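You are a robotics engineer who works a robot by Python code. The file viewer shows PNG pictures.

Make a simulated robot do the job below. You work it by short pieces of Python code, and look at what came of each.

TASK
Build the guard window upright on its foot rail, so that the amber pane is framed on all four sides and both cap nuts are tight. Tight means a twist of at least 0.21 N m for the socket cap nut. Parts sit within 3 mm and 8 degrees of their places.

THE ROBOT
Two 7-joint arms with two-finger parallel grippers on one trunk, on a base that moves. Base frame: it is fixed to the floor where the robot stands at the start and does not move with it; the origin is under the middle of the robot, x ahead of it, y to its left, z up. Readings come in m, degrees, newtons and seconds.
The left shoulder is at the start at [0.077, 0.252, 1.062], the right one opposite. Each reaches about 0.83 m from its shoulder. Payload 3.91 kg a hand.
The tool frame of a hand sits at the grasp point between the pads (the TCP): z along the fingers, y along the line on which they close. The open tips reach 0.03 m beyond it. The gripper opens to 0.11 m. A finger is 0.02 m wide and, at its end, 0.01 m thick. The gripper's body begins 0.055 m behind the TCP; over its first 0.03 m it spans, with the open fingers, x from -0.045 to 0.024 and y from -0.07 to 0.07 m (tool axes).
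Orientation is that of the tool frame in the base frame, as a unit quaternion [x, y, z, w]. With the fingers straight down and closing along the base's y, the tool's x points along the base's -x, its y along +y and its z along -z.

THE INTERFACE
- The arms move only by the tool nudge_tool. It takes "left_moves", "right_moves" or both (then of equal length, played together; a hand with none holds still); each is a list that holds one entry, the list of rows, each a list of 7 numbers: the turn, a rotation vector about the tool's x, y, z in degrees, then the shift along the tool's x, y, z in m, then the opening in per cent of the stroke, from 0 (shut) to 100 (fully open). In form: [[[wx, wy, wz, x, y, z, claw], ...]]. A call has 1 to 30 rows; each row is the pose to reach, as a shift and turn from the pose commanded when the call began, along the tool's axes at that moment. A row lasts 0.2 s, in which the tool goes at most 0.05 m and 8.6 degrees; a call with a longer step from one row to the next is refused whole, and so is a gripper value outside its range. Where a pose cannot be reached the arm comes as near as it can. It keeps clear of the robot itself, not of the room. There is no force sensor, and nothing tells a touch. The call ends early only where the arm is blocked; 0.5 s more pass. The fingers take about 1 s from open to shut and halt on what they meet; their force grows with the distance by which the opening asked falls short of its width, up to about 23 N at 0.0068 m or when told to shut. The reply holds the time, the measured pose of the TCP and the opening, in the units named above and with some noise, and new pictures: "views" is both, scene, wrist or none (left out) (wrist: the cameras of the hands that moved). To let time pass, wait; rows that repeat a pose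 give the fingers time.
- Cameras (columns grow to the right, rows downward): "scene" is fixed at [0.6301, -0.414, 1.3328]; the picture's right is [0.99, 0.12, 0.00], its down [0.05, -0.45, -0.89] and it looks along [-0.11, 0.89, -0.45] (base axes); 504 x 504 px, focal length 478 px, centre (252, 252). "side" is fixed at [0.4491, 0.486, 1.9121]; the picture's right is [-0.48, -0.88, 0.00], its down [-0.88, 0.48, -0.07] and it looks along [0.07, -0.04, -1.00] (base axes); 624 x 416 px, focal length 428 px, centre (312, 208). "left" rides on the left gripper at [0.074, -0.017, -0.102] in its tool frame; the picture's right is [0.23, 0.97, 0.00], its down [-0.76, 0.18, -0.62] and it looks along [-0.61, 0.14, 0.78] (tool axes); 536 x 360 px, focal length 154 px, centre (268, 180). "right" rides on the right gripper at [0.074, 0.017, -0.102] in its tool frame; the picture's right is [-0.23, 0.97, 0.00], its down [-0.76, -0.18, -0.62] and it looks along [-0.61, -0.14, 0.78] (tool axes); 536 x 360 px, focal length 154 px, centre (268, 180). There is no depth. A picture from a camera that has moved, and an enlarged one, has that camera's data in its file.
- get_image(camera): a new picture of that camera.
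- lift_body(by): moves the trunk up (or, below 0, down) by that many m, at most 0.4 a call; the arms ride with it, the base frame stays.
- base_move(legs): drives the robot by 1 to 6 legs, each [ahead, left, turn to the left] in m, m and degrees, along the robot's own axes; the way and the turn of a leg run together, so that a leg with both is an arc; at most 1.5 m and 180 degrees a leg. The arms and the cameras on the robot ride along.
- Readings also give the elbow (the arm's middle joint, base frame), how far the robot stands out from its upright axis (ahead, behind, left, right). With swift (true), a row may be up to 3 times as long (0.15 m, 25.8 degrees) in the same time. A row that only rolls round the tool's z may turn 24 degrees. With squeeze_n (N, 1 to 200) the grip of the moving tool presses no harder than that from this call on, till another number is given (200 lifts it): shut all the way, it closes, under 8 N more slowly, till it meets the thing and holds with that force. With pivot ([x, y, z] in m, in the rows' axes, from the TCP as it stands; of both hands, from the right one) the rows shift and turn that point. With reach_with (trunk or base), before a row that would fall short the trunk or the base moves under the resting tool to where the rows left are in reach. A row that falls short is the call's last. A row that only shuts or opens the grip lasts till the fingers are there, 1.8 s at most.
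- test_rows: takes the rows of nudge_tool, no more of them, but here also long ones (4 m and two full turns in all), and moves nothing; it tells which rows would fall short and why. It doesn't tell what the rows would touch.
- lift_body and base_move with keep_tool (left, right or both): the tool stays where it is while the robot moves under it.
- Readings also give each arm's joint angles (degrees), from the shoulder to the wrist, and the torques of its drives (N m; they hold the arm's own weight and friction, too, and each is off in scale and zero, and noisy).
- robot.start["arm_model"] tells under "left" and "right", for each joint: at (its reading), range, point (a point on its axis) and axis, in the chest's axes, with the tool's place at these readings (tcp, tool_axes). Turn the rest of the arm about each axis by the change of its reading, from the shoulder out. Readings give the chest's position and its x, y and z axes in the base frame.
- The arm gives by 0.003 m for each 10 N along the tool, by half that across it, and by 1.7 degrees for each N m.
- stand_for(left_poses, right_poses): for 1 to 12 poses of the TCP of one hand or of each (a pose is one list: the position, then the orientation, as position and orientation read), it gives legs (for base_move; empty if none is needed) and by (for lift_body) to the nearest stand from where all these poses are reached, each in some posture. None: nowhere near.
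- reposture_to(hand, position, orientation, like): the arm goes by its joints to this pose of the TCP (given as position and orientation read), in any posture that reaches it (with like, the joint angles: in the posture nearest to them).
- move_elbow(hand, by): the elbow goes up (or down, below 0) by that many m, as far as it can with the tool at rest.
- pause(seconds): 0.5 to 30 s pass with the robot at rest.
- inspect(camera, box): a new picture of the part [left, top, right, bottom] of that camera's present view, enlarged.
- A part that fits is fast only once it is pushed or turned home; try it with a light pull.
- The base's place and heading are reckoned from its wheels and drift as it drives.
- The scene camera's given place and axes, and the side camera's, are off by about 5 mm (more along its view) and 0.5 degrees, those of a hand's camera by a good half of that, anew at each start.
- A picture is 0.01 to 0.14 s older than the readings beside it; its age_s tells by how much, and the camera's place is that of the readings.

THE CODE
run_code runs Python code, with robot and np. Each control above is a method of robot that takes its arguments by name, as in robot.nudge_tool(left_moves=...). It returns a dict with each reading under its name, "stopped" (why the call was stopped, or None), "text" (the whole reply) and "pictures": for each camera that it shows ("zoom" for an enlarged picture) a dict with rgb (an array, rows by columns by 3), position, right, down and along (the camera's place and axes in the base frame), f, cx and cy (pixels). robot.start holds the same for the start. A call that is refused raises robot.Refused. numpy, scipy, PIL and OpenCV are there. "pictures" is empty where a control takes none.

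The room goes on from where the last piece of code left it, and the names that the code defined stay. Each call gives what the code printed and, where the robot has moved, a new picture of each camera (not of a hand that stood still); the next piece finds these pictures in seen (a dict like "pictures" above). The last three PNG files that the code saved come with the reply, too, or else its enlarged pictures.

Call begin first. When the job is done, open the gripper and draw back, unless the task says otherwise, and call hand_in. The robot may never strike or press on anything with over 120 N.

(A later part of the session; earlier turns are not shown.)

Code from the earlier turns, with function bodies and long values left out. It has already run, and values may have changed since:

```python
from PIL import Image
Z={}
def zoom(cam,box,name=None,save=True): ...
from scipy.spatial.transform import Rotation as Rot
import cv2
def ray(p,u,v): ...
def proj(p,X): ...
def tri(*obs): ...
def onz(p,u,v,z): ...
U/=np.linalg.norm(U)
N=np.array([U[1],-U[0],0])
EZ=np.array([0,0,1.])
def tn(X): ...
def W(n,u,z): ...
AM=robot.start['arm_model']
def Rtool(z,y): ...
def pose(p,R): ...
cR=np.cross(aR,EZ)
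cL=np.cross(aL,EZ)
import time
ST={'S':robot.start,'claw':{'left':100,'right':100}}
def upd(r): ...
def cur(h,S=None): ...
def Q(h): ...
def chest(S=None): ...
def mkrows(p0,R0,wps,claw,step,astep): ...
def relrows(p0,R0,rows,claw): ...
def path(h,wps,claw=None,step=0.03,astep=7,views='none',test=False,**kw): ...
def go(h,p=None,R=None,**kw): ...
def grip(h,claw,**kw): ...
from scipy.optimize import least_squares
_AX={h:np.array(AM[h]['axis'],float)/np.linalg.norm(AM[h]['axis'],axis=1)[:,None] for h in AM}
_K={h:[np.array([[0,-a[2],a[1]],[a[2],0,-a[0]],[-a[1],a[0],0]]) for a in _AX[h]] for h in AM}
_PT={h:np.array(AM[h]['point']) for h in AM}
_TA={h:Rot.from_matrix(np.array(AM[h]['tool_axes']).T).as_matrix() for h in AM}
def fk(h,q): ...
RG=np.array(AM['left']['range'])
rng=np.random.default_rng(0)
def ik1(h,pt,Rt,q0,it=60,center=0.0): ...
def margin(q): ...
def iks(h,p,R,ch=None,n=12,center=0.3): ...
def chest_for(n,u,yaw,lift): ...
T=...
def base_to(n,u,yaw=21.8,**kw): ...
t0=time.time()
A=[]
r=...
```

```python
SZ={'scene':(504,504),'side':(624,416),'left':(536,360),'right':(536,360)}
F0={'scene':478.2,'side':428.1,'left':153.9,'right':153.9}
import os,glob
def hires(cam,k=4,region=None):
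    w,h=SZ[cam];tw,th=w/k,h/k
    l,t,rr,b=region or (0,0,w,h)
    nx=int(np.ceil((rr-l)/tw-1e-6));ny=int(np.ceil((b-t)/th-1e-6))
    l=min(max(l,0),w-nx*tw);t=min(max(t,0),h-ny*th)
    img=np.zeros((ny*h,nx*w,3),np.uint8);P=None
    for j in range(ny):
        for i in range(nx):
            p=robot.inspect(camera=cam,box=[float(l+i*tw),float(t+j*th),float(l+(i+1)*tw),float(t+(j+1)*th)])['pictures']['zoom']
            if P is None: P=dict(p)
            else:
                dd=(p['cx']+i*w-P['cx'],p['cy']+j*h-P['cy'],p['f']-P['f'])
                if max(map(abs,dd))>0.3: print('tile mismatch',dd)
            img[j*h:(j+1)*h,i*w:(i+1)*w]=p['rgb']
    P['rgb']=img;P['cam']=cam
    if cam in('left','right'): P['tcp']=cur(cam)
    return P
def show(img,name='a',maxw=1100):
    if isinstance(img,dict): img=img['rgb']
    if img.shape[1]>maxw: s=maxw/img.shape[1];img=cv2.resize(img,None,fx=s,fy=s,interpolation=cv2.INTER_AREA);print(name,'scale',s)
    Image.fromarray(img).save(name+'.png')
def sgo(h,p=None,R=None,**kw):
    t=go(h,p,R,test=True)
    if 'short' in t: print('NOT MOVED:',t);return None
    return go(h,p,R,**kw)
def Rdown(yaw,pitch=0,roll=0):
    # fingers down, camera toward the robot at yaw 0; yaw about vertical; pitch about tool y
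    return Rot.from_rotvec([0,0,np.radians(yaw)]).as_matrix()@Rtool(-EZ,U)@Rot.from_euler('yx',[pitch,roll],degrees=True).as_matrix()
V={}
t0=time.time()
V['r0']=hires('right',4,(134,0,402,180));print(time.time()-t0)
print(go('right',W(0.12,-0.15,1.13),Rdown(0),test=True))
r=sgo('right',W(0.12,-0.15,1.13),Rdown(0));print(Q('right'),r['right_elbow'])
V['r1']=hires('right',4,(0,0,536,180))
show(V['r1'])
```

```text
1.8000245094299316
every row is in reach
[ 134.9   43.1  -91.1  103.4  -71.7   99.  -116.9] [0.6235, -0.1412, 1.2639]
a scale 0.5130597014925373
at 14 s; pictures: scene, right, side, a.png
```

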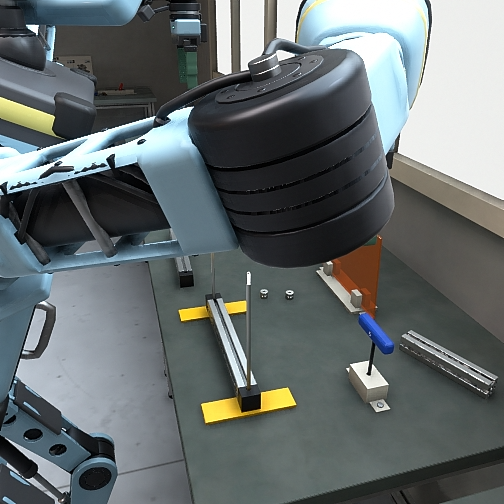

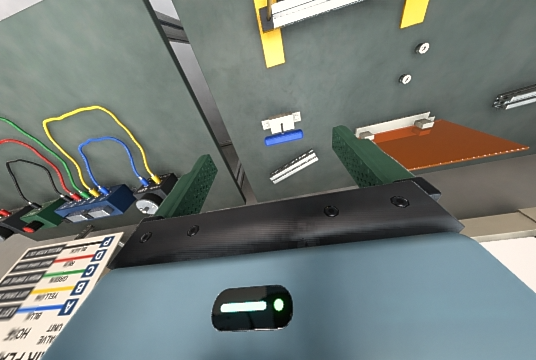

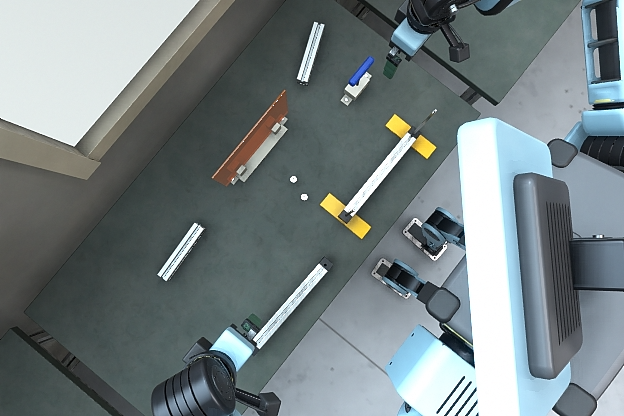

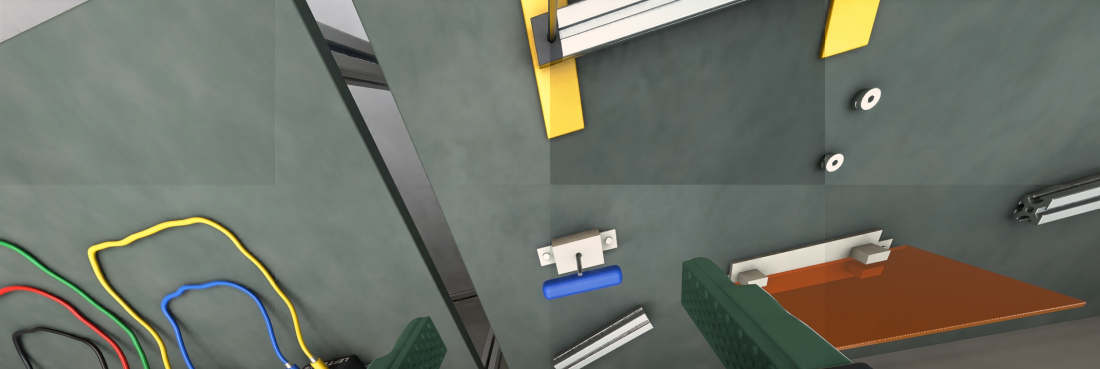

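```python
V['side']=hires('side',4,(150,0,462,416))
V['scene']=hires('scene',4,(126,180,504,432))
for k,(p,R) in {'r2':(W(0.03,-0.10,1.12),Rdown(0)),'r3':(W(0.08,0.0,1.12),Rdown(-70)),'r4':(W(0.05,0.12,1.12),Rdown(-140)),'r5':(W(0.05,0.10,1.11),Rdown(-60)),'r6':(W(0.02,-0.1,1.13),Rdown(35))}.items():
    r=sgo('right',p,R)
    if r is None: continue
    r=upd(robot.pause(seconds=1.0))
    print(k,Q('right'),tn(r['right_elbow']))
    V[k]=hires('right',4,(0,0,536,180))
show(np.vstack([V[k]['rgb'] for k in ['r2','r3','r4','r5','r6'] if k in V]),maxw=800)
```

```text
r2 [140.2  40.6 -91.3 120.2 -65.2  93.9 -98.5] [-0.0437 -0.3968  1.2768]
r3 [143.   21.4 -99.7 101.7 -63.4  86.  -31.8] [-0.0077 -0.2987  1.3147]
right err [-0.0011 -0.0011 -0.0013] [-0.7271  0.0991 -0.4675]
r4 [ 151.1    0.1 -106.9   89.4  -51.3   77.5   40.5] [-0.0222 -0.1744  1.3601]
r5 [140.9   5.8 -96.6  93.8 -63.6  85.  -33.5] [ 0.0043 -0.2052  1.3152]
right err [ 0.0018 -0.0007 -0.0007] [-0.2477 -0.2642  0.2693]
r6 [ 133.4   40.9  -82.5  121.3  -66.9   99.4 -130.4] [-0.0379 -0.3986  1.2608]
a scale 0.373134328358209
at 31 s; pictures: scene, right, side, a.png
```

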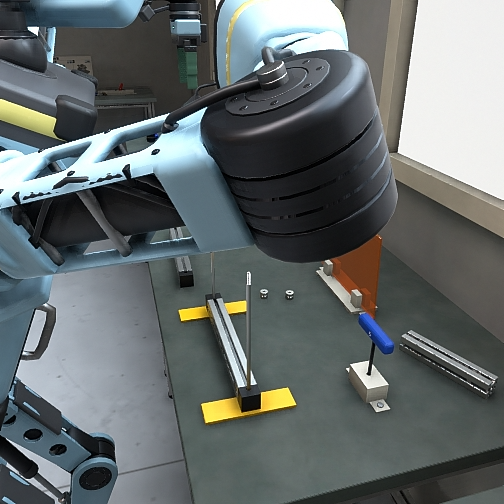

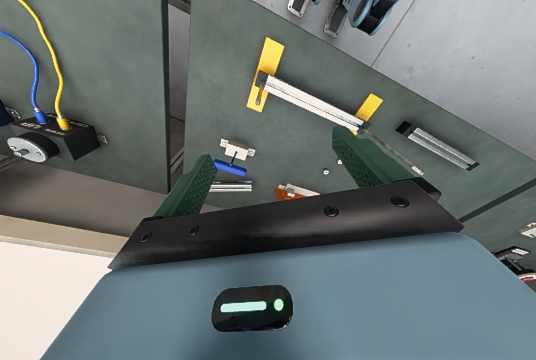

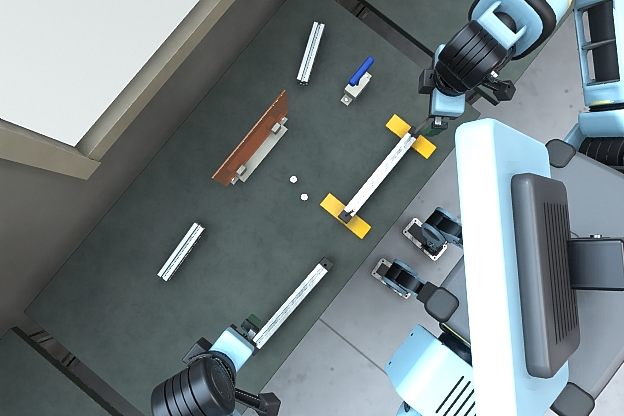

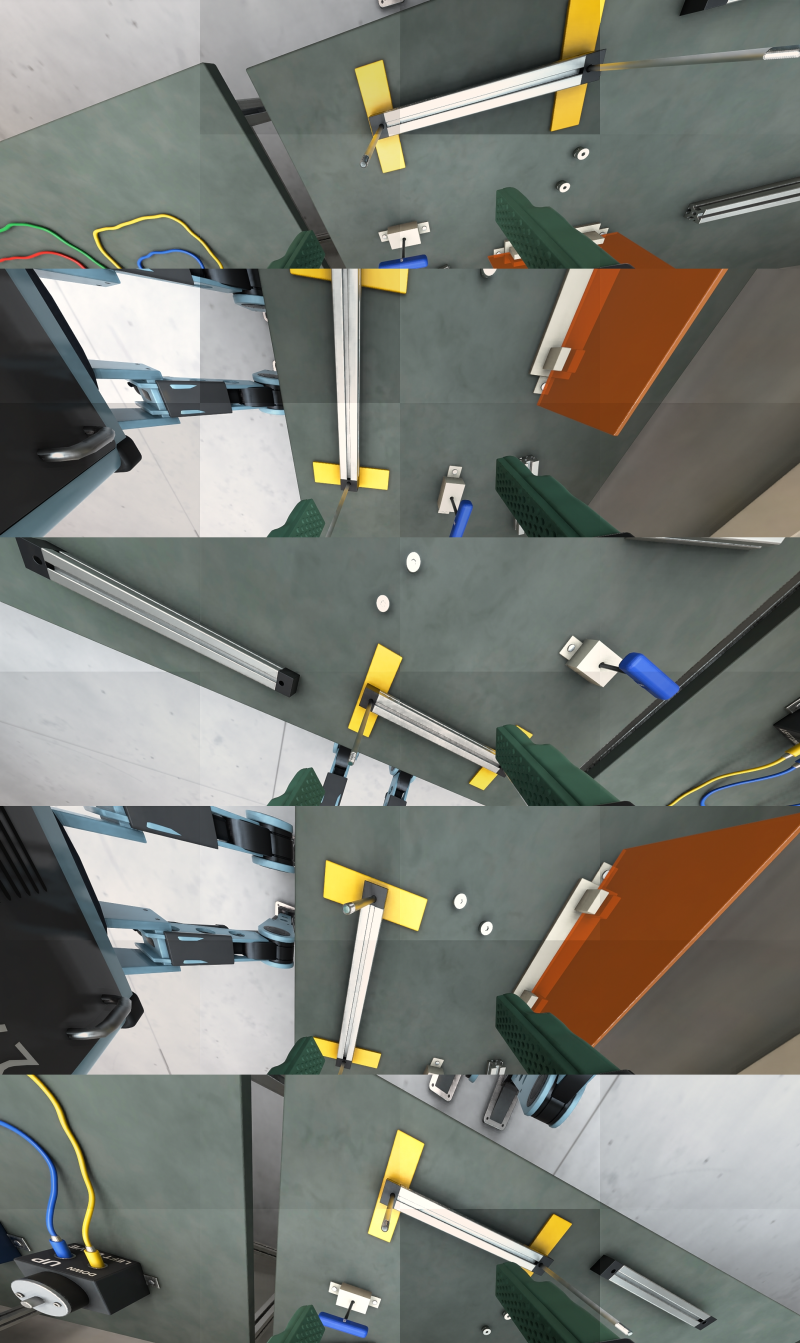

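```python
r=sgo('right',W(0.12,-0.22,1.17),Rdown(0))
for k,(p,R) in {'l1':(W(0.05,0.40,1.12),Rdown(0)),'l2':(W(0.05,0.2,1.12),Rdown(-20)),'l3':(W(0.06,0.15,1.12),Rdown(-80)),'l4':(W(0.08,0.2,1.11),Rdown(-140)),'l5':(W(0.03,0.12,1.12),Rdown(30)),'l6':(W(0.03,0.12,1.12),Rdown(100))}.items():
    r=sgo('left',p,R)
    if r is None: continue
    r=upd(robot.pause(seconds=1.0))
    print(k,Q('left'),tn(r['left_elbow']))
    V[k]=hires('left',4,(0,0,536,180))
show(np.vstack([V[k]['rgb'] for k in ['l1','l2','l3','l4','l5','l6'] if k in V]),maxw=700)
```

```text
l1 [  7.5 133.5  19.5 114.  128.  -72.6  30.7] [-0.218   0.5318  1.3872]
l2 [-21.7 144.5  64.6 115.4 122.9 -78.5  46.9] [-0.0917  0.4716  1.3541]
NOT MOVED: left hand would fall short: row 3, 4 (row 3: joint 2 at its end (1 is at the shoulder); short by 0.005 m and 4.0 degrees; another posture of the arm reaches the last pose; with reach_with the robot looks for a place from which the rows are in reach)
left err [-0.0008 -0.0028  0.0009] [-0.1371  0.4521 -0.2119]
l4 [-38.2 143.4  79.4 109.2 113.4 -89.1 -71. ] [-0.0532  0.4756  1.2929]
NOT MOVED: left hand would fall short: row 6, 7, 8, 9, 10, 11, 12 (row 6: joint 2 at its end (1 is at the shoulder); short by 0.007 m and 10.0 degrees; another posture of the arm reaches the last pose; with reach_with the robot looks for a place from which the rows are in reach)
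NOT MOVED: left hand would fall short: row 4, 5, 6, 7, 8 (row 4: joint 2 at its end (1 is at the shoulder); short by 0.009 m and 10.0 degrees; another posture of the arm reaches the last pose; with reach_with the robot looks for a place from which the rows are in reach)
a scale 0.32649253731343286
at 43 s; pictures: scene, right, left, side, a.png
```

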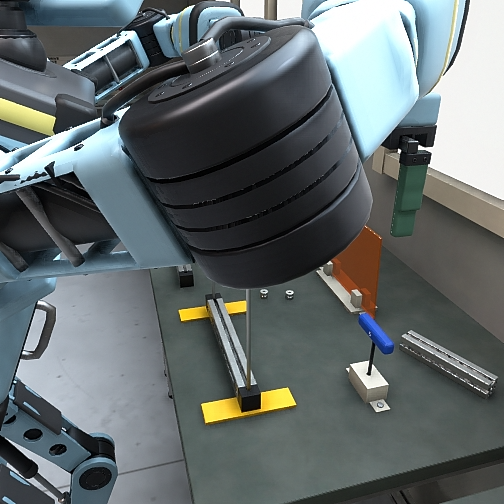

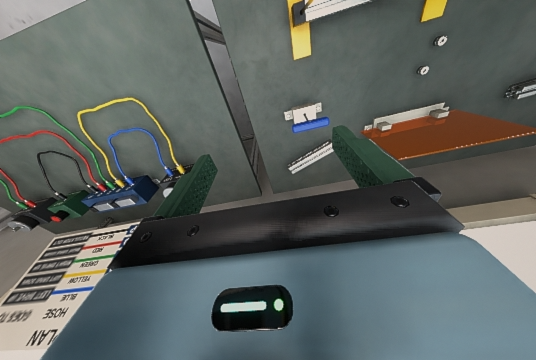

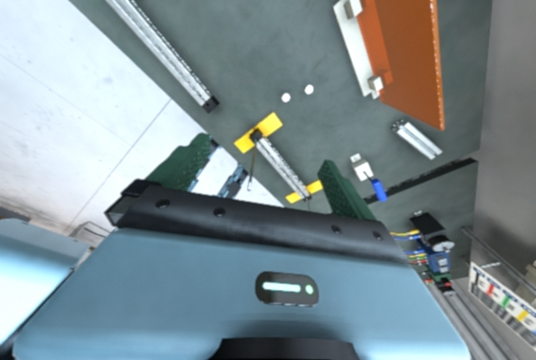

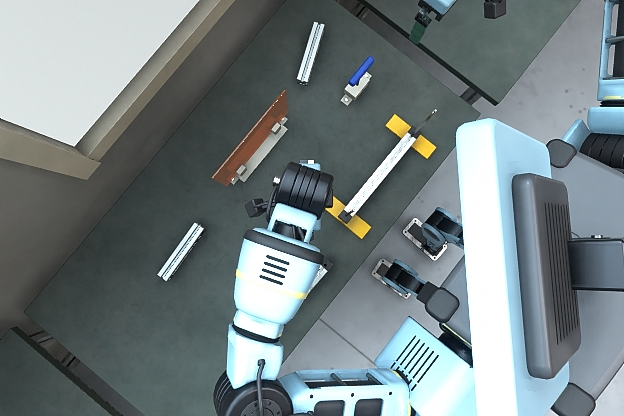

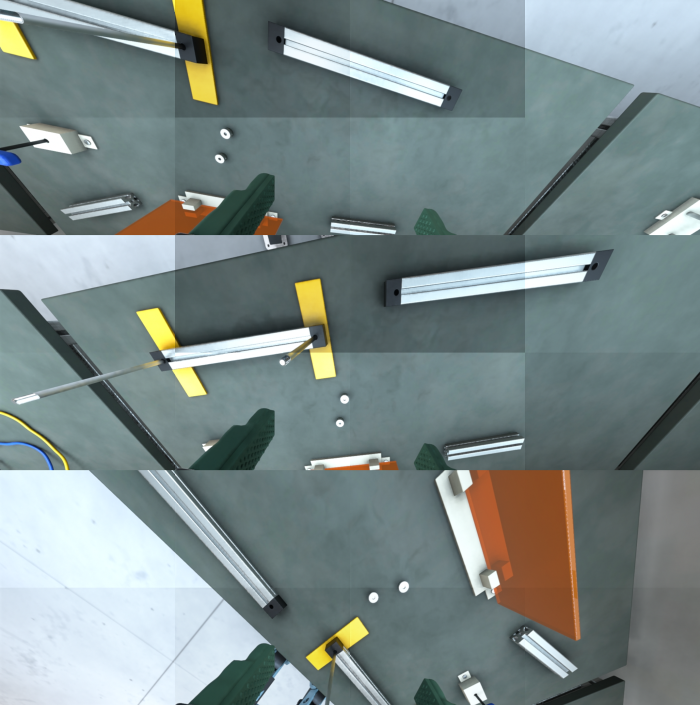

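```python
r=sgo('left',W(0.14,0.42,1.22),Rdown(-60));print(Q('left'))
for yaw in (-60,0,60):
  print(yaw)
  for o in iks('left',W(0.14,0.42,1.22),Rdown(yaw),n=14): print(round(o[0]),np.round(o[1]),tn(o[2]))
```

```text
left err [ 0.0018  0.0005 -0.001 ] [0.1458 0.0708 0.0202]
[ -22.8  130.4   66.9   81.6  114.9 -105.1  -31.7]
-60
13 [-13. 134.  51.  82. 123. -98. -36.] [-0.1452  0.5221  1.3507]
11 [-10. 136.  45.  82. -53.  95. 143.] [-0.1503  0.5141  1.3642]
7 [ 152.   51. -105.   82.  -68.  108.  150.] [-0.1234  0.5396  1.3026]
6 [ 152.   51. -105.   82.  112. -109.  -30.] [-0.1231  0.5398  1.3018]
0
13 [-13. 134.  51.  82. 123. -98.  25.] [-0.1446  0.5228  1.3495]
6 [ 152.   51. -105.   82.  112. -109.   30.] [-0.123   0.5398  1.3018]
6 [ 151.   51. -103.   82.  -69.  109. -150.] [-0.1219  0.5402  1.2997]
60
13 [-13. 134.  50.  82. 123. -98.  84.] [-0.1456  0.5217  1.3516]
12 [-12. 135.  48.  82. -55.  97. -96.] [-0.1474  0.519   1.3563]
6 [ 152.   51. -105.   82.  112. -109.   90.] [-0.1232  0.5398  1.3019]
at 46 s; pictures: scene, left, side
```

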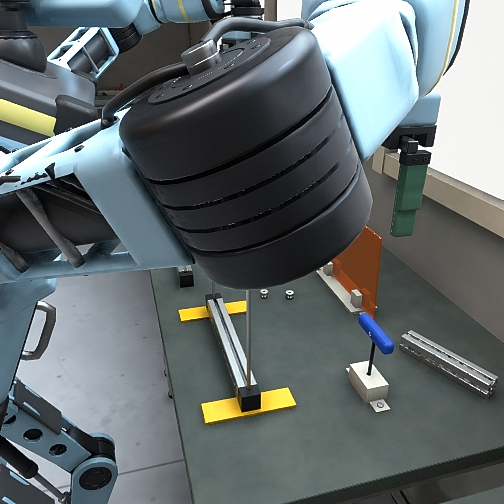

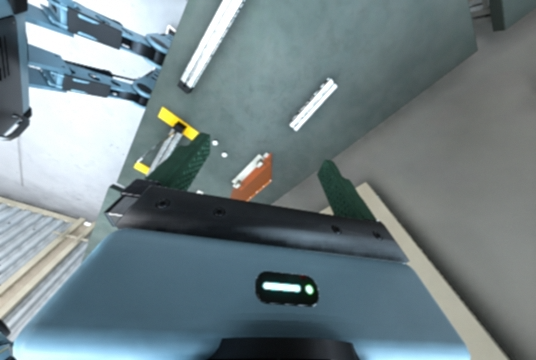

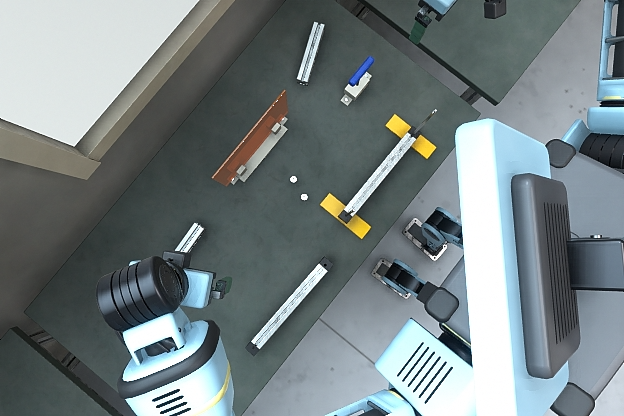

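```python
def repost(h,p,R,like):
    ps=pose(p,R)
    r=upd(robot.reposture_to(hand=h,position=ps[:3],orientation=ps[3:],like=[float(a) for a in like]))
    print(h,Q(h),'elbow',tn(r[h+'_elbow']),'tcp',tn(cur(h)[0]));return r
r=repost('left',W(0.12,0.42,1.17),Rdown(0),[142,55,-100,92,110,-102,28])
for k,(p,R) in {'l3':(W(0.06,0.15,1.12),Rdown(-80)),'l5':(W(0.03,0.12,1.12),Rdown(30)),'l6':(W(0.03,0.12,1.12),Rdown(100))}.items():
    r=sgo('left',p,R)
    if r is None: continue
    r=upd(robot.pause(seconds=1.0))
    print(k,Q('left'),tn(r['left_elbow']))
    V[k]=hires('left',4,(0,0,536,180))
show(np.vstack([V[k]['rgb'] for k in ['l3','l5','l6'] if k in V]),maxw=700)
```

```text
left [ 143.9   57.8  -96.    92.8  106.9 -108.    35.6] elbow [-0.1325  0.5661  1.2589] tcp [0.1204 0.4205 1.1697]
l3 [134.   30.2 -87.5 109.4 110.7 -96.   -0.7] [-0.0245  0.4465  1.2682]
l5 [146.3  25.8 -99.4 112.4 118.7 -84.1 111.3] [-0.0411  0.419   1.3231]
l6 [ 162.5   21.1 -117.2  112.7  130.8  -70.7  172.1] [-0.0843  0.3931  1.3925]
a scale 0.32649253731343286
at 65 s; pictures: scene, left, side, a.png
```

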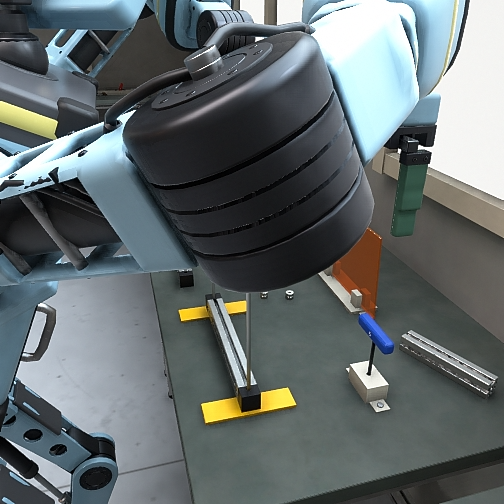

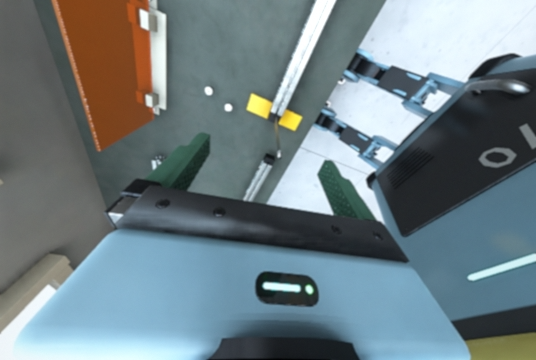

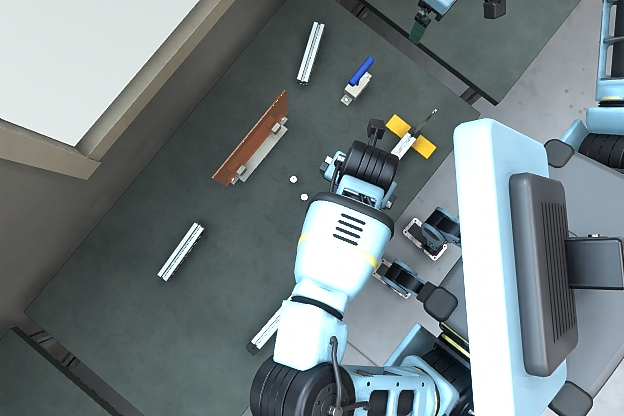

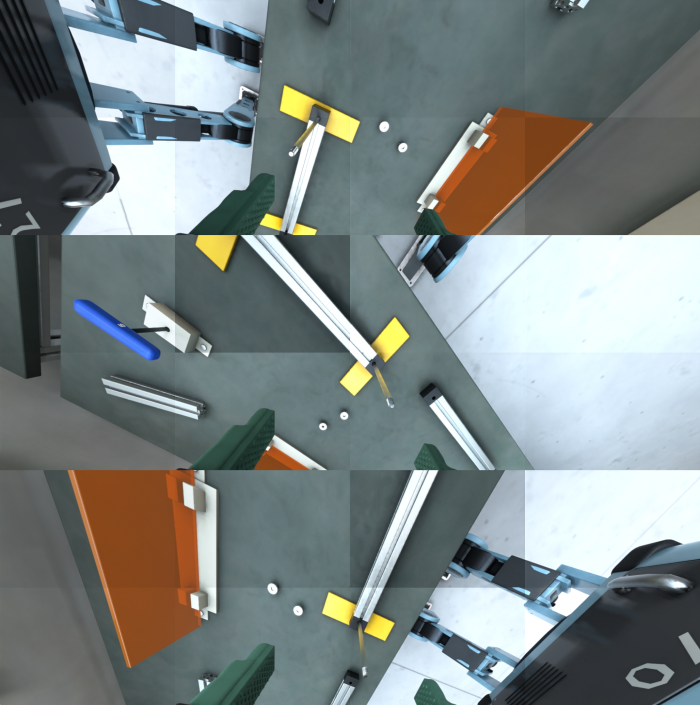

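```python
r=sgo('left',W(0.12,0.40,1.15),Rdown(-40));print(Q('left'))
LM={'nut1':np.array([0.555,0.4503,0.8051]),'nut2':np.array([0.6089,0.453,0.8052]),'tipR':np.array([0.5625,0.1281,1.0285]),'tipL':np.array([0.4618,0.3803,1.0224]),
'paneR':np.array([0.7701,0.3801,0.973]),'paneL':np.array([0.6731,0.6144,0.9684])}
def crop(p,c,half,scale=2,mark=True,label=None):
    M=np.array([[scale,0,(half-c[0])*scale+(scale-1)/2],[0,scale,(half-c[1])*scale+(scale-1)/2]],float)
    im=cv2.warpAffine(p['rgb'],M,(int(2*half*scale),int(2*half*scale)),flags=cv2.INTER_CUBIC)
    if mark:
        m=int(half*scale);cv2.circle(im,(m,m),1,(255,0,0),-1)
    if label: cv2.putText(im,label,(2,11),0,0.4,(255,0,255),1)
    return im
def mosaic(ims,nc):
    h,w=ims[0].shape[:2];ims=ims+[np.zeros_like(ims[0])]*((-len(ims))%nc)
    return np.vstack([np.hstack(ims[i:i+nc]) for i in range(0,len(ims),nc)])
def inview(p,X,m=10):
    q=proj(p,X);return (np.array(X)-p['position'])@p['along']>0.02 and m<q[0]<p['rgb'].shape[1]-m and m<q[1]<p['rgb'].shape[0]-m
ims=[]
for k,p in V.items():
    for nm in ['nut1','nut2','tipR','tipL']:
        if inview(p,LM[nm]): ims.append(crop(p,proj(p,LM[nm]),50,1,label=k+' '+nm))
show(mosaic(ims,10))
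```

```text
left err [-0.0019 -0.0001  0.0007] [-0.0951  0.1313 -0.1081]
[ 144.4   57.3 -100.2   96.4  108.  -103.4   -1.6]
at 69 s; pictures: scene, left, side, a.png
```

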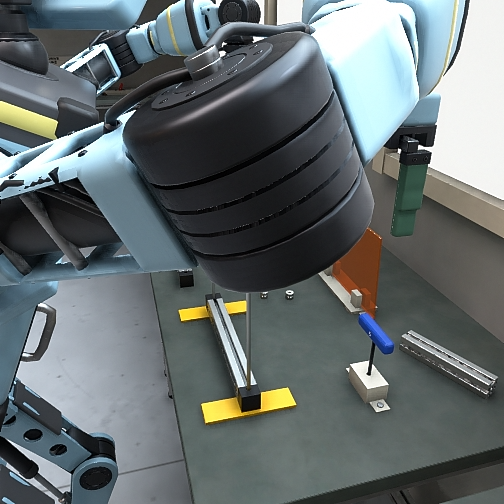

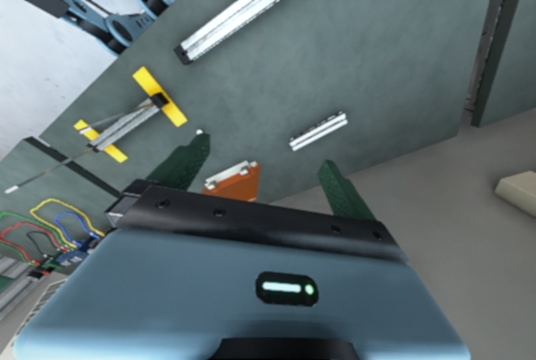

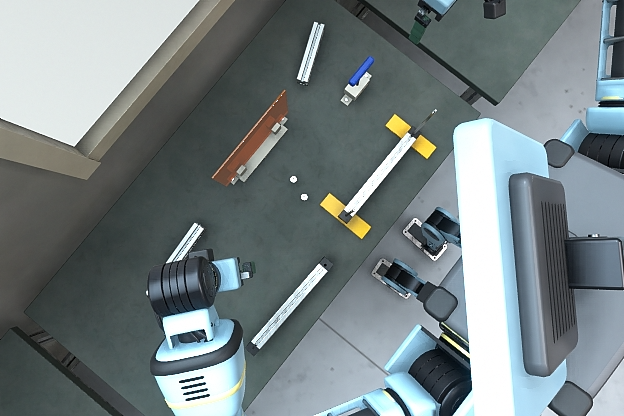

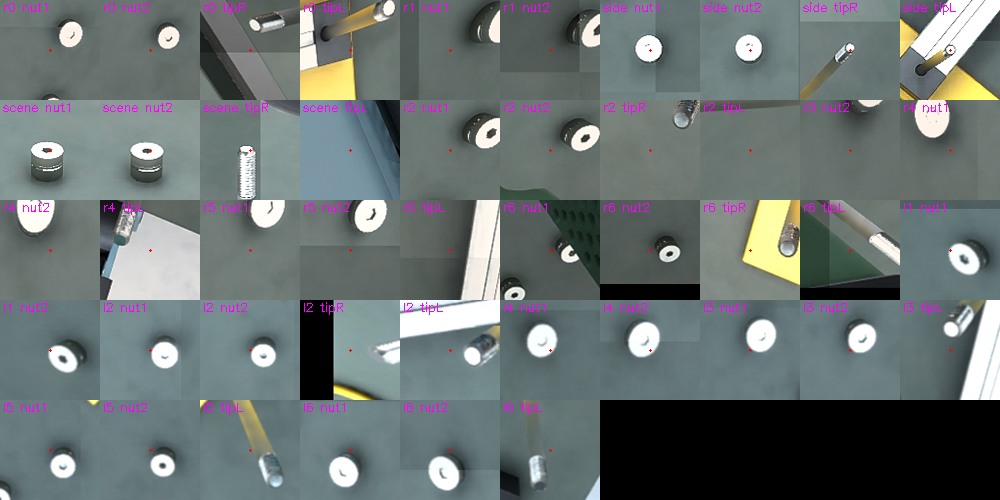

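```python
from scipy import ndimage as ndi
def disc(p,c,half=75):
    x0,y0=int(max(c[0]-half,0)),int(max(c[1]-half,0));im=p['rgb'][y0:int(c[1]+half),x0:int(c[0]+half)].astype(float)
    g=im.min(2);m=ndi.binary_opening(ndi.binary_fill_holes(g>205),iterations=2);L,n=ndi.label(m);best=None
    for i in range(1,n+1):
        yy,xx=np.nonzero(L==i)
        if len(xx)<150 or len(xx)>2500 or xx.min()==0 or yy.min()==0 or xx.max()==m.shape[1]-1 or yy.max()==m.shape[0]-1: continue
        fill=len(xx)/(4*np.pi*np.sqrt(np.linalg.det(np.cov(xx,yy))))
        if fill<0.975: continue
        q=np.array([xx.mean()+x0+.5,yy.mean()+y0+.5]);d=np.linalg.norm(q-c)
        if best is None or d<best[0]: best=(d,q)
    return None if best is None else best[1]
OBS=[]
for k,p in V.items():
    for nm in ['nut1','nut2']:
        if inview(p,LM[nm]) and not (k=='r6' and nm=='nut1'):
            q=disc(p,proj(p,LM[nm]))
            if q is not None: OBS.append((k,nm,q))
print(len(OBS),[(a,b) for a,b,c in OBS])
def camR(p): return Rot.from_matrix(np.stack([p['right'],p['down'],p['along']],1)).as_matrix()
def corr(p,x,x2=None):
    R=camR(p);pos=np.array(p['position'])+R@x[:3];R=R@Rot.from_rotvec(x[3:6]).as_matrix()
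    if x2 is not None: pos=pos+x2[:3];R=Rot.from_rotvec(x2[3:6]).as_matrix()@R
    q=dict(p);q.update(position=pos,right=R[:,0],down=R[:,1],along=R[:,2]);return q
CAMS=['scene','side','left','right']
def res(x):
    cc={c:x[6*i:6*i+6] for i,c in enumerate(CAMS)};L={'nut1':x[24:27],'nut2':x[27:30]}
    r=[(proj(corr(V[k],cc[V[k]['cam']]),L[nm])-q)/1.5 for k,nm,q in OBS]
    r+= [x[:12]/np.tile([.015]*3+[.012]*3,2),x[12:24]/np.tile([.003]*3+[.005]*3,2)]
    return np.concatenate(r)
x0=np.r_[np.zeros(24),LM['nut1'],LM['nut2']]
s=least_squares(res,x0,x_scale=0.01);x=s.x
print(x.reshape(-1,6));print(np.round(s.fun[:2*len(OBS)]*1.5,1))
CC={c:x[6*i:6*i+6] for i,c in enumerate(CAMS)}
```

```text
25 [('r0', 'nut1'), ('r0', 'nut2'), ('r1', 'nut2'), ('side', 'nut1'), ('side', 'nut2'), ('scene', 'nut1'), ('scene', 'nut2'), ('r2', 'nut1'), ('r2', 'nut2'), ('r4', 'nut1'), ('r4', 'nut2'), ('r5', 'nut1'), ('r5', 'nut2'), ('l1', 'nut1'), ('l1', 'nut2'), ('l2', 'nut1'), ('l2', 'nut2'), ('l4', 'nut1'), ('l4', 'nut2'), ('l3', 'nut1'), ('l3', 'nut2'), ('l5', 'nut1'), ('l5', 'nut2'), ('l6', 'nut1'), ('l6', 'nut2')]
[[-0.0011 -0.0089  0.0022  0.0058 -0.0009 -0.0022]
 [-0.0033  0.0047 -0.0004 -0.0033 -0.0024 -0.0005]
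 [ 0.0005  0.0003 -0.0019  0.0004 -0.0023 -0.0012]
 [-0.0003  0.0035  0.0048 -0.0076 -0.0031 -0.0014]
 [ 0.5507  0.46    0.816   0.6044  0.4626  0.8163]]
[ 0.2  0.3  0.3  0.1 -1.5 -1.4  0.1  0.  -0.1 -0.   0.1  0.3 -0.1 -0.3 -0.   0.8  0.4  0.7 -0.1  0.1 -0.3 -0.   0.5  0.3  0.7 -0.2 -0.9 -0.1 -0.9
  0.   1.4 -1.4  1.2 -1.  -0.2 -1.1  0.5 -1.  -0.6  1.  -0.5  1.4 -0.8  0.1 -1.1  0.2  0.9  0.9  0.8  0.9]
at 69 s; pictures: none, as the robot has not moved
```

```python
from scipy.spatial import ConvexHull
def samp(img,P): return ndi.map_coordinates(img,[P[...,1]-0.5,P[...,0]-0.5],order=1,mode='nearest')
def boxv(c,R,h): return np.array([c+R@(np.array([i,j,k])*h) for i in(-1,1) for j in(-1,1) for k in(-1,1)])
def Rz(a): return Rot.from_rotvec([0,0,a]).as_matrix()
def hull_edges(p,verts,score,w,thr,step=6):
    if ((verts-p['position'])@p['along']).min()<0.02: return []
    q=proj(p,verts);H=ConvexHull(q).vertices;out=[];hh,ww=score.shape;cen=q.mean(0)
    for i,j in zip(H,np.roll(H,-1)):
        L=np.linalg.norm(q[j]-q[i])
        if L<14: continue
        d=(q[j]-q[i])/L;nrm=np.array([d[1],-d[0]])
        if nrm@(q[i]-cen)<0: nrm=-nrm
        ts=np.arange(6,L-6,max(step,L/25));ss=np.arange(-w-4,w+4.01,0.5);pts=[]
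        for t in ts:
            P=q[i]+d*t+ss[:,None]*nrm
            if P.min()<1 or P[:,0].max()>ww-1 or P[:,1].max()>hh-1: continue
            v=samp(score,P)
            if v[-3:].mean()>thr*0.5 or v.max()<thr: continue
            k=np.nonzero(v>thr)[0][-1]
            if k<4 or k>len(v)-7: continue
            lev=(v[max(k-6,0):k-1].max()+v[min(k+6,len(v)-1)])/2
            kk=np.nonzero(v>lev)[0][-1]
            if kk>=len(v)-1: continue
            pts.append(q[i]+d*t+(ss[kk]+0.5*(v[kk]-lev)/(v[kk]-v[kk+1]))*nrm)
        if len(pts)>=2: out.append((i,j,np.array(pts)))
    return out
def linedist(a,b,P):
    d=(b-a)/np.linalg.norm(b-a);return (P-a)@np.array([d[1],-d[0]])
def ysc(p): im=p['rgb'].astype(float);return np.minimum(im[...,0],im[...,1])-im[...,2]
def osc(p): im=p['rgb'].astype(float);return im[...,0]-np.maximum(im[...,1],im[...,2])
def model(m):
    fx,fy,psi,zt,t,a,b,uc=m[:8];R=Rz(psi);c=np.array([fx,fy,zt-t/2])
    px,py,pps,hw,z1,z0,th,lean=m[8:16]
    return {'yR':boxv(c-uc*R[:,1],R,np.array([a,b,t/2])),'yL':boxv(c+uc*R[:,1],R,np.array([a,b,t/2])),
     'pane':boxv(np.array([px,py,(z0+z1)/2]),Rz(pps)@Rot.from_rotvec([0,lean,0]).as_matrix(),np.array([th/2,hw,(z1-z0)/2]))}
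m0=np.array([0.508,0.263,np.radians(21.8),0.808,0.005,0.069,0.018,0.136, 0.719,0.507,np.radians(22.6),0.127,0.98,0.808,0.005,0.0])
keys=list(V);YS={k:ysc(V[k]) for k in keys};OS={k:osc(V[k]) for k in keys}
def unpack(x):
    cc={c:x[6*i:6*i+6] for i,c in enumerate(CAMS)};vv=x[46:].reshape(-1,6)
    return cc,{k:corr(V[k],cc[V[k]['cam']],vv[i]) for i,k in enumerate(keys)},{'nut1':x[24:27],'nut2':x[27:30]},model(x[30:46])
def res(x):
    cc,PV,L,M=unpack(x);r=[(proj(PV[k],L[nm])-q)/0.7 for k,nm,q in OBS]
    for k,nm,ed in EO:
        q=proj(PV[k],M[nm])
        for i,j,P in ed: r.append(linedist(q[i],q[j],P)/(1.5 if nm!='pane' else 2.5))
    r+= [x[:12]/np.tile([.015]*3+[.012]*3,2),x[12:24]/np.tile([.003]*3+[.005]*3,2),x[46:]/np.tile([.0004]*3+[.0012]*3,len(keys)),(x[30:46]-m0)/0.02]
    return np.concatenate(r)
x=np.r_[x[:30],m0,np.zeros(6*len(keys))]
for w in (16,7,4):
    cc,PV,L,M=unpack(x)
    EO=[(k,nm,hull_edges(PV[k],M[nm],OS[k] if nm=='pane' else YS[k],w,40 if nm=='pane' else 60)) for k in keys for nm in M]
    s=least_squares(res,x,x_scale=0.01,loss='soft_l1',max_nfev=15);x=s.x
    print(w,len(s.fun),np.median(np.abs(s.fun)),s.cost)
print(x[:24].reshape(-1,6));print(x[24:30]);print(x[30:38],np.degrees(x[32]));print(x[38:46],np.degrees(x[40]))
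for k,v in zip(keys,x[46:].reshape(-1,6)): print(k,np.round(v*1000,1))
```

```text
16 2034 0.11846583966273103 369.4637409333743
7 2072 0.11104435168608956 168.36492035471477
4 2068 0.11047844011246873 129.28803208393492
[[-0.0004 -0.0049  0.0089  0.0093 -0.0015 -0.0015]
 [ 0.0016  0.0075  0.005  -0.0002 -0.0063 -0.0003]
 [ 0.0008  0.0022 -0.0007  0.0054 -0.0037 -0.0006]
 [-0.002   0.002   0.0082 -0.0062  0.0016  0.0007]]
[0.5506 0.4595 0.8165 0.604  0.462  0.8165]
[0.5085 0.2643 0.3838 0.8074 0.0029 0.0696 0.0198 0.1345] 21.989972970586916
[ 0.7182  0.5056  0.3956  0.1258  0.983   0.8102  0.0039 -0.0378] 22.66422081630164
r0 [ 0.1 -0.  -0.1 -0.7 -0.5 -1.4]
r1 [-0.2 -0.6  0.3 -0.7  0.7  1.1]
side [-0.  0. -0.  0. -0.  0.]
scene [-0.   0.   0.   0.1  0.   0. ]
r2 [ 0.4  0.4 -0.4  1.7 -1.2  0.5]
r3 [-0.   0.2 -0.6  0.8  0.   0.4]
r4 [-0.   0.2  0.6  0.   0.3 -0.9]
r5 [ 0.2 -0.1  0.2  0.1 -0.4 -0. ]
r6 [-0.1  0.  -0.2 -0.1  0.2 -0. ]
l1 [ 0.   0.1  0.2 -1.6 -0.7 -0.8]
l2 [-0.4  0.  -0.1  0.6  1.4  0.5]
l4 [ 0.1  0.2  0.3 -0.  -0.2  0.6]
l3 [ 0.  -0.6 -0.1 -0.5 -0.4 -1.6]
l5 [ 0.1 -0.1  0.1 -0.7 -0.8  0.2]
l6 [-0.3 -0.  -0.6 -0.5  1.3  0.4]
at 69 s; pictures: none, as the robot has not moved
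```

```python
XB=x.copy();CC,PV,L,M=unpack(x);CC={k:v.copy() for k,v in CC.items()}
def fix(p,cam=None): return corr(p,CC[cam or p['cam']])
def look(cam,X=None,k=6,box=None):
    w,h=SZ[cam]
    if box is None:
        p=fix(robot.get_image(camera=cam)['pictures'][cam],cam);c=proj(p,X)
        l=min(max(c[0]-w/k/2,0),w-w/k);t=min(max(c[1]-h/k/2,0),h-h/k);box=[l,t,l+w/k,t+h/k]
    p=dict(robot.inspect(camera=cam,box=[float(a) for a in box])['pictures']['zoom']);p['cam']=cam
    if cam in('left','right'): p['tcp']=cur(cam)
    return fix(p)
def draw(p,pts=(),lines=(),col=(255,0,0),img=None):
    im=p['rgb'].copy() if img is None else img
    for X in pts:
        q=proj(p,X)-0.5;cv2.circle(im,tuple((q*16).astype(int).tolist()),24,col,-1,cv2.LINE_AA,4)
    for a,b in lines:
        qa,qb=proj(p,a)-0.5,proj(p,b)-0.5;cv2.line(im,tuple((qa*16).astype(int).tolist()),tuple((qb*16).astype(int).tolist()),col,1,cv2.LINE_AA,4)
    return im
ims=[]
for h in ['left','right']:
    t,R=cur(h);w=ST['S'][h+'_gripper_width']/2
    for sg in(-1,1):
        pts=[t+R@np.array([a,sg*b,0.03]) for a in(-.01,.01) for b in(w,w+.01)]
        p=look(h,np.mean(pts,0));ims.append(draw(p,pts))
show(mosaic(ims,2),'a')
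ims=[]
F=np.array([XB[30],XB[31],0]);Rf=Rz(XB[32])
LM['tipR']=F-0.136*Rf[:,1]+EZ*1.033;LM['tipL']=F+0.136*Rf[:,1]+EZ*1.033
for k,p in PV.items():
    for nm in ['tipR','tipL']:
        if inview(p,LM[nm]): ims.append(crop(p,proj(p,LM[nm]),30,2,label=k+' '+nm))
show(mosaic(ims,8),'b')
```

```text
at 69 s; pictures: a.png, b.png
```

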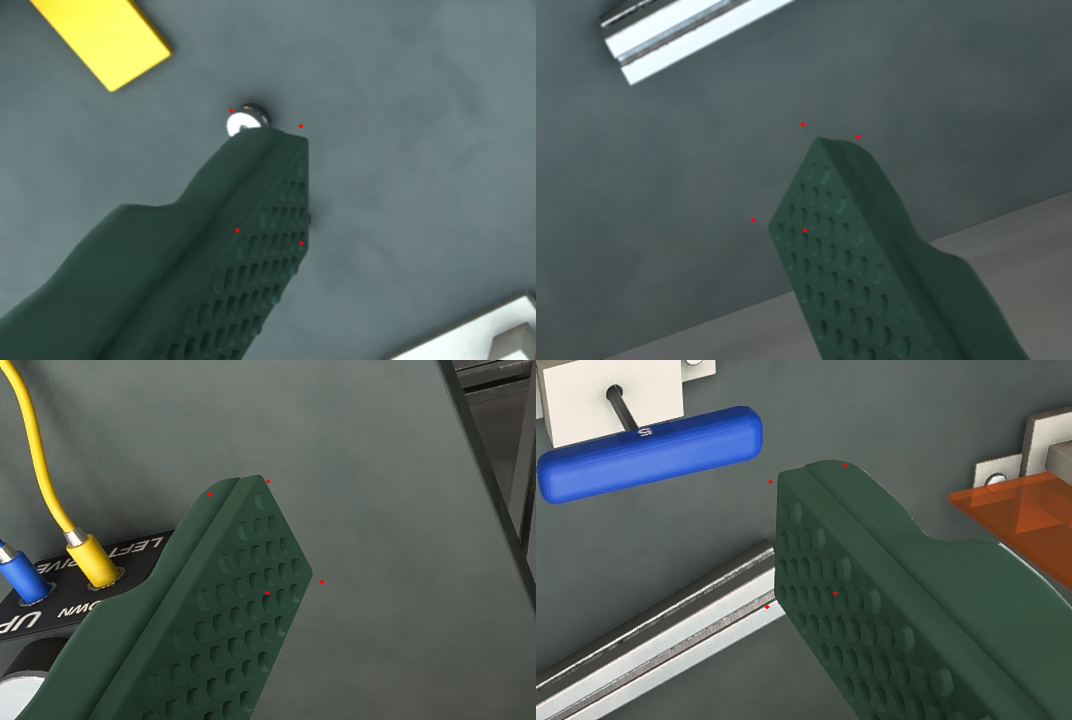

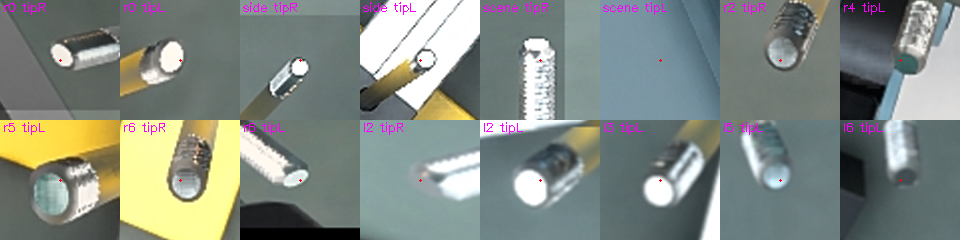

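```python
print(tn(LM['tipR']),tn(LM['tipL']))
C0=np.array([XB[30],XB[31],0]);N=Rf[:,0].copy();U=Rf[:,1].copy()
ims=[look('scene',W(0.378,-0.2126,0.82),8)['rgb'],look('scene',W(0,-0.136,0.83),8)['rgb'],look('right',W(0.265,0.395,0.82),8)['rgb'][:,:504]]
ims[2]=np.vstack([ims[2],np.zeros((144,504,3),np.uint8)])
show(np.hstack(ims),'a',1512)
```

```text
[ 0.0013 -0.1245  1.033 ] [0.0004 0.1475 1.033 ]
at 69 s; pictures: a.png
```

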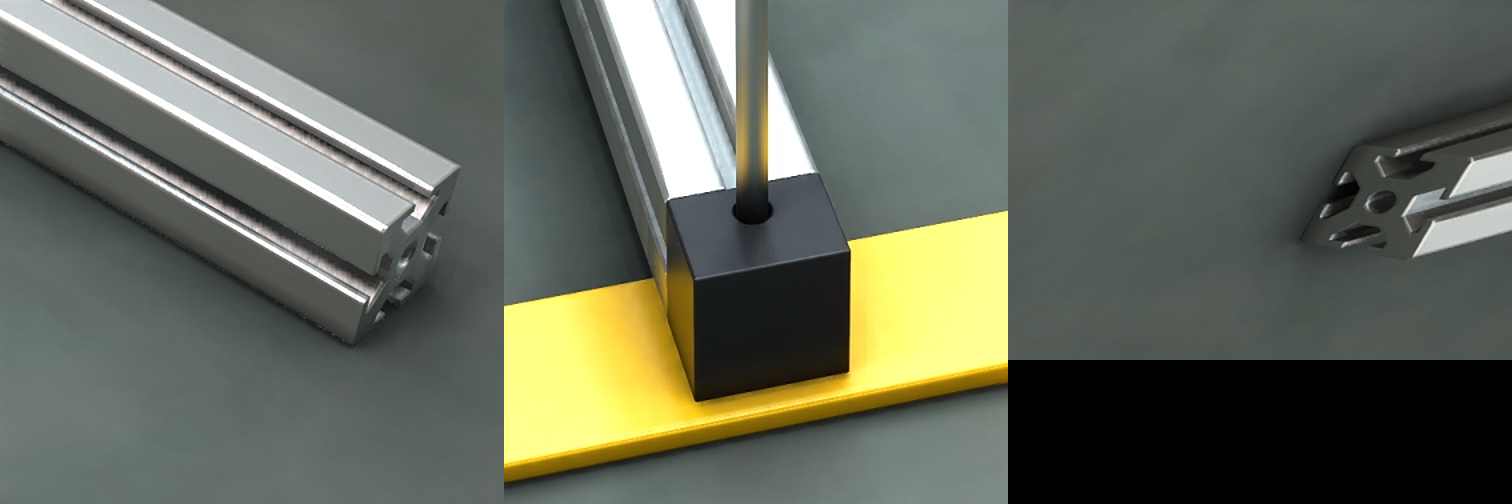

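```python
EDG=[(i,j) for i in range(8) for j in range(i+1,8) if bin(i^j).count('1')==1]
def wire(v): return [(v[i],v[j]) for i,j in EDG]
ZT=0.8025
for nm,p,pts in [('postR',Z['s_key'],[(233,44),(273,55),(168,261),(209,271)]),('postL',Z['s_postL'],[(362,65),(411,98),(168,335),(217,370)]),('top',Z['s_top'],[(434,69),(185,357)])]:
    X=np.array([onz(fix(p,'side'),*q,ZT+0.03) for q in pts]);k=len(X)//2
    a=X[k:].mean(0)-X[:k].mean(0);print(nm,tn(X.mean(0)),np.linalg.norm(a),np.degrees(np.arctan2(-a@N,a@U)))
    LM[nm]=(X.mean(0)-0.015*EZ,np.arctan2(-a[0],a[1]))
fs=lambda k:fix(Z[k],'side' if k[0]=='s' else 'scene')
print(tri((fs('s_key'),273,55),(fs('c_postR'),435,347)),tri((fs('s_key'),233,44),(fs('c_postR'),477,309)),tri((fs('s_key'),168,261),(fs('c_postR'),75,92)))
pl=boxv(LM['postL'][0],Rz(LM['postL'][1]),np.array([.015,.08,.015]));pr=boxv(LM['postR'][0],Rz(LM['postR'][1]),np.array([.015,.08,.015]))
p=look('left',LM['postL'][0],6);p2=look('right',LM['postR'][0],6);p3=look('scene',LM['postR'][0],4);p4=look('right',LM['postL'][0],6)
show(mosaic([draw(p,lines=wire(pl)),draw(p2,lines=wire(pr)),draw(p4,lines=wire(pl))],2),'a');show(draw(p3,lines=wire(pr)),'b')
```

```text
postR [ 0.3387 -0.1361  0.8325] 0.15874082320838978 23.42144827079294
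postL [0.2619 0.4683 0.8325] 0.15825027190161442 4.636653792938595
top [-0.0339  0.3983  0.8325] 0.2692246529299917 -1.56259572909141
(array([0.9199, 0.1988, 0.8314]), array([0.0006, 0.0006])) (array([0.9397, 0.2194, 0.8318]), array([0.0006, 0.0006])) (array([0.8271, 0.3311, 0.8314]), array([0.0001, 0.0001]))
at 69 s; pictures: a.png, b.png
```

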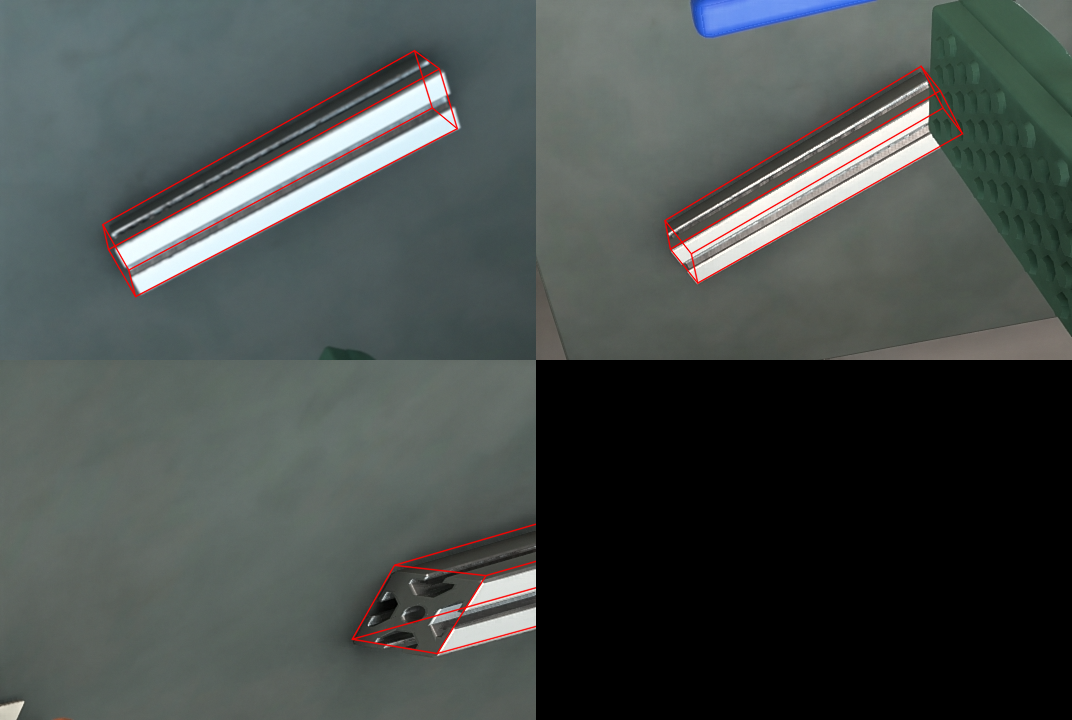

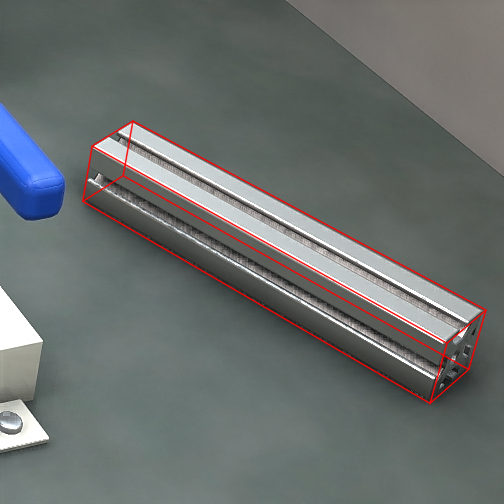

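```python
DR=0.1346;ZT=0.802
TI=np.radians(25)
cP,ang=LM['postL'];aL=Rz(ang)[:,1];cL=Rz(ang)[:,0]
RpL=Rtool(-np.cos(TI)*EZ+np.sin(TI)*aL,-cL)
gL=np.r_[cP[:2],ZT+0.015]-0.0225*RpL[:,2]
RaL=Rtool(-np.cos(TI)*U-np.sin(TI)*EZ,-N)
print(tn(gL))
def chain(h,wps,q0=None,ch=None):
    pc,Rc=ch or chest();q=Q(h) if q0 is None else np.array(q0,float)
    t,R,_,_=fk(h,q);pa,Ra=Rc@t+pc,Rc@R
    for p,R in wps:
        mm=999;ee=0
        for pp,RR in mkrows(pa,Ra,[(p,R)],0,0.03,8):
            q,e=ik1(h,Rc.T@(pp-pc),Rc.T@RR,q,it=12,center=0.05);mm=min(mm,margin(q));ee=max(ee,e)
        P=fk(h,q)[2];print(np.round(q),'minmargin %.0f err %.4f'%(mm,ee),'elb',np.round(tn(Rc@P[3]+pc),2),'wr',np.round(tn(Rc@P[5]+pc),2));pa,Ra=p,R
    return q
wps=[(gL+0.15*EZ,RpL),(gL,RpL),(gL+0.15*EZ,RpL),(W(0.1,0.3,1.13),RaL),(W(0,DR+0.02,1.13),RaL),(W(0,DR+0.02,0.925),RaL)]
chain('left',wps)
print()
q=Q('left').copy();q[4]-=180;q[5]*=-1;q[6]+=180
for o in iks('left',gL+0.15*EZ,RpL): print(round(o[0]),np.round(o[1]))
```

```text
[0.2627 0.4588 0.8374]
[ 123.   36. -109.   61.   81.  -93.  117.] minmargin 14 err 0.0000 elb [-0.03  0.46  1.2 ] wr [0.27 0.38 1.16]
[ 107.   32. -109.   52.   76.  -80.  120.] minmargin 24 err 0.0000 elb [-0.01  0.44  1.12] wr [0.27 0.38 1.01]
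[ 122.   37. -106.   61.   78.  -95.  117.] minmargin 20 err 0.0000 elb [-0.03  0.47  1.19] wr [0.27 0.38 1.16]
[108.  72. -73. 102. 148. -69. 113.] minmargin 16 err 0.0000 elb [-0.18  0.59  1.16] wr [0.1  0.47 1.21]
[108.  68. -73. 133. 132. -43. 141.] minmargin 11 err 0.0000 elb [-0.16  0.59  1.15] wr [-0.    0.33  1.21]
[ 81.  65. -83. 126. 123. -31. 113.] minmargin 10 err 0.0000 elb [-0.17  0.58  1.07] wr [-0.    0.33  1.01]

21 [ 123.   36. -108.   61. -100.   94.  -63.]
19 [ 120.   37. -102.   61.   76.  -96.  117.]
9 [  95.  -14.   49.   61.  104.   96. -125.]
3 [ 122.  -20.  107.   61. -125.  -68.   60.]
2 [ 115.  -21.   92.   61. -112.  -74.   56.]
0 [-50. 147.  56.  61. -88.  86. -62.]
at 69 s; pictures: none, as the robot has not moved
```

```python
r=sgo('left',gL+0.15*EZ,RpL,claw=55)
r=sgo('left',gL+0.045*EZ,RpL,step=0.02);print(Q('left'),tn(cur('left')[0]))
def fingerpts(h,w=None,zt=0.03):
    t,R=cur(h);w=(w or ST['S'][h+'_gripper_width'])/2
    return [t+R@np.array([a,sg*b,zt]) for sg in(-1,1) for a in(-.01,.01) for b in(w,w+.01)]
p=look('left',LM['postL'][0],2.2);show(draw(p,fingerpts('left'),wire(pl)),'a')
p=look('scene',cur('left')[0],8);show(draw(p,fingerpts('left'),wire(pl)),'b')
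p=look('right',cur('left')[0],6);show(draw(p,fingerpts('left'),wire(pl)),'c')
```

```text
left err [0.0007 0.002  0.    ] [ 0.2246 -0.0955  0.4784]
[ 112.7   32.8 -113.6   55.8   80.3  -81.3  119.8] [0.2633 0.4589 0.8822]
at 75 s; pictures: scene, left, side, a.png, b.png, c.png
```

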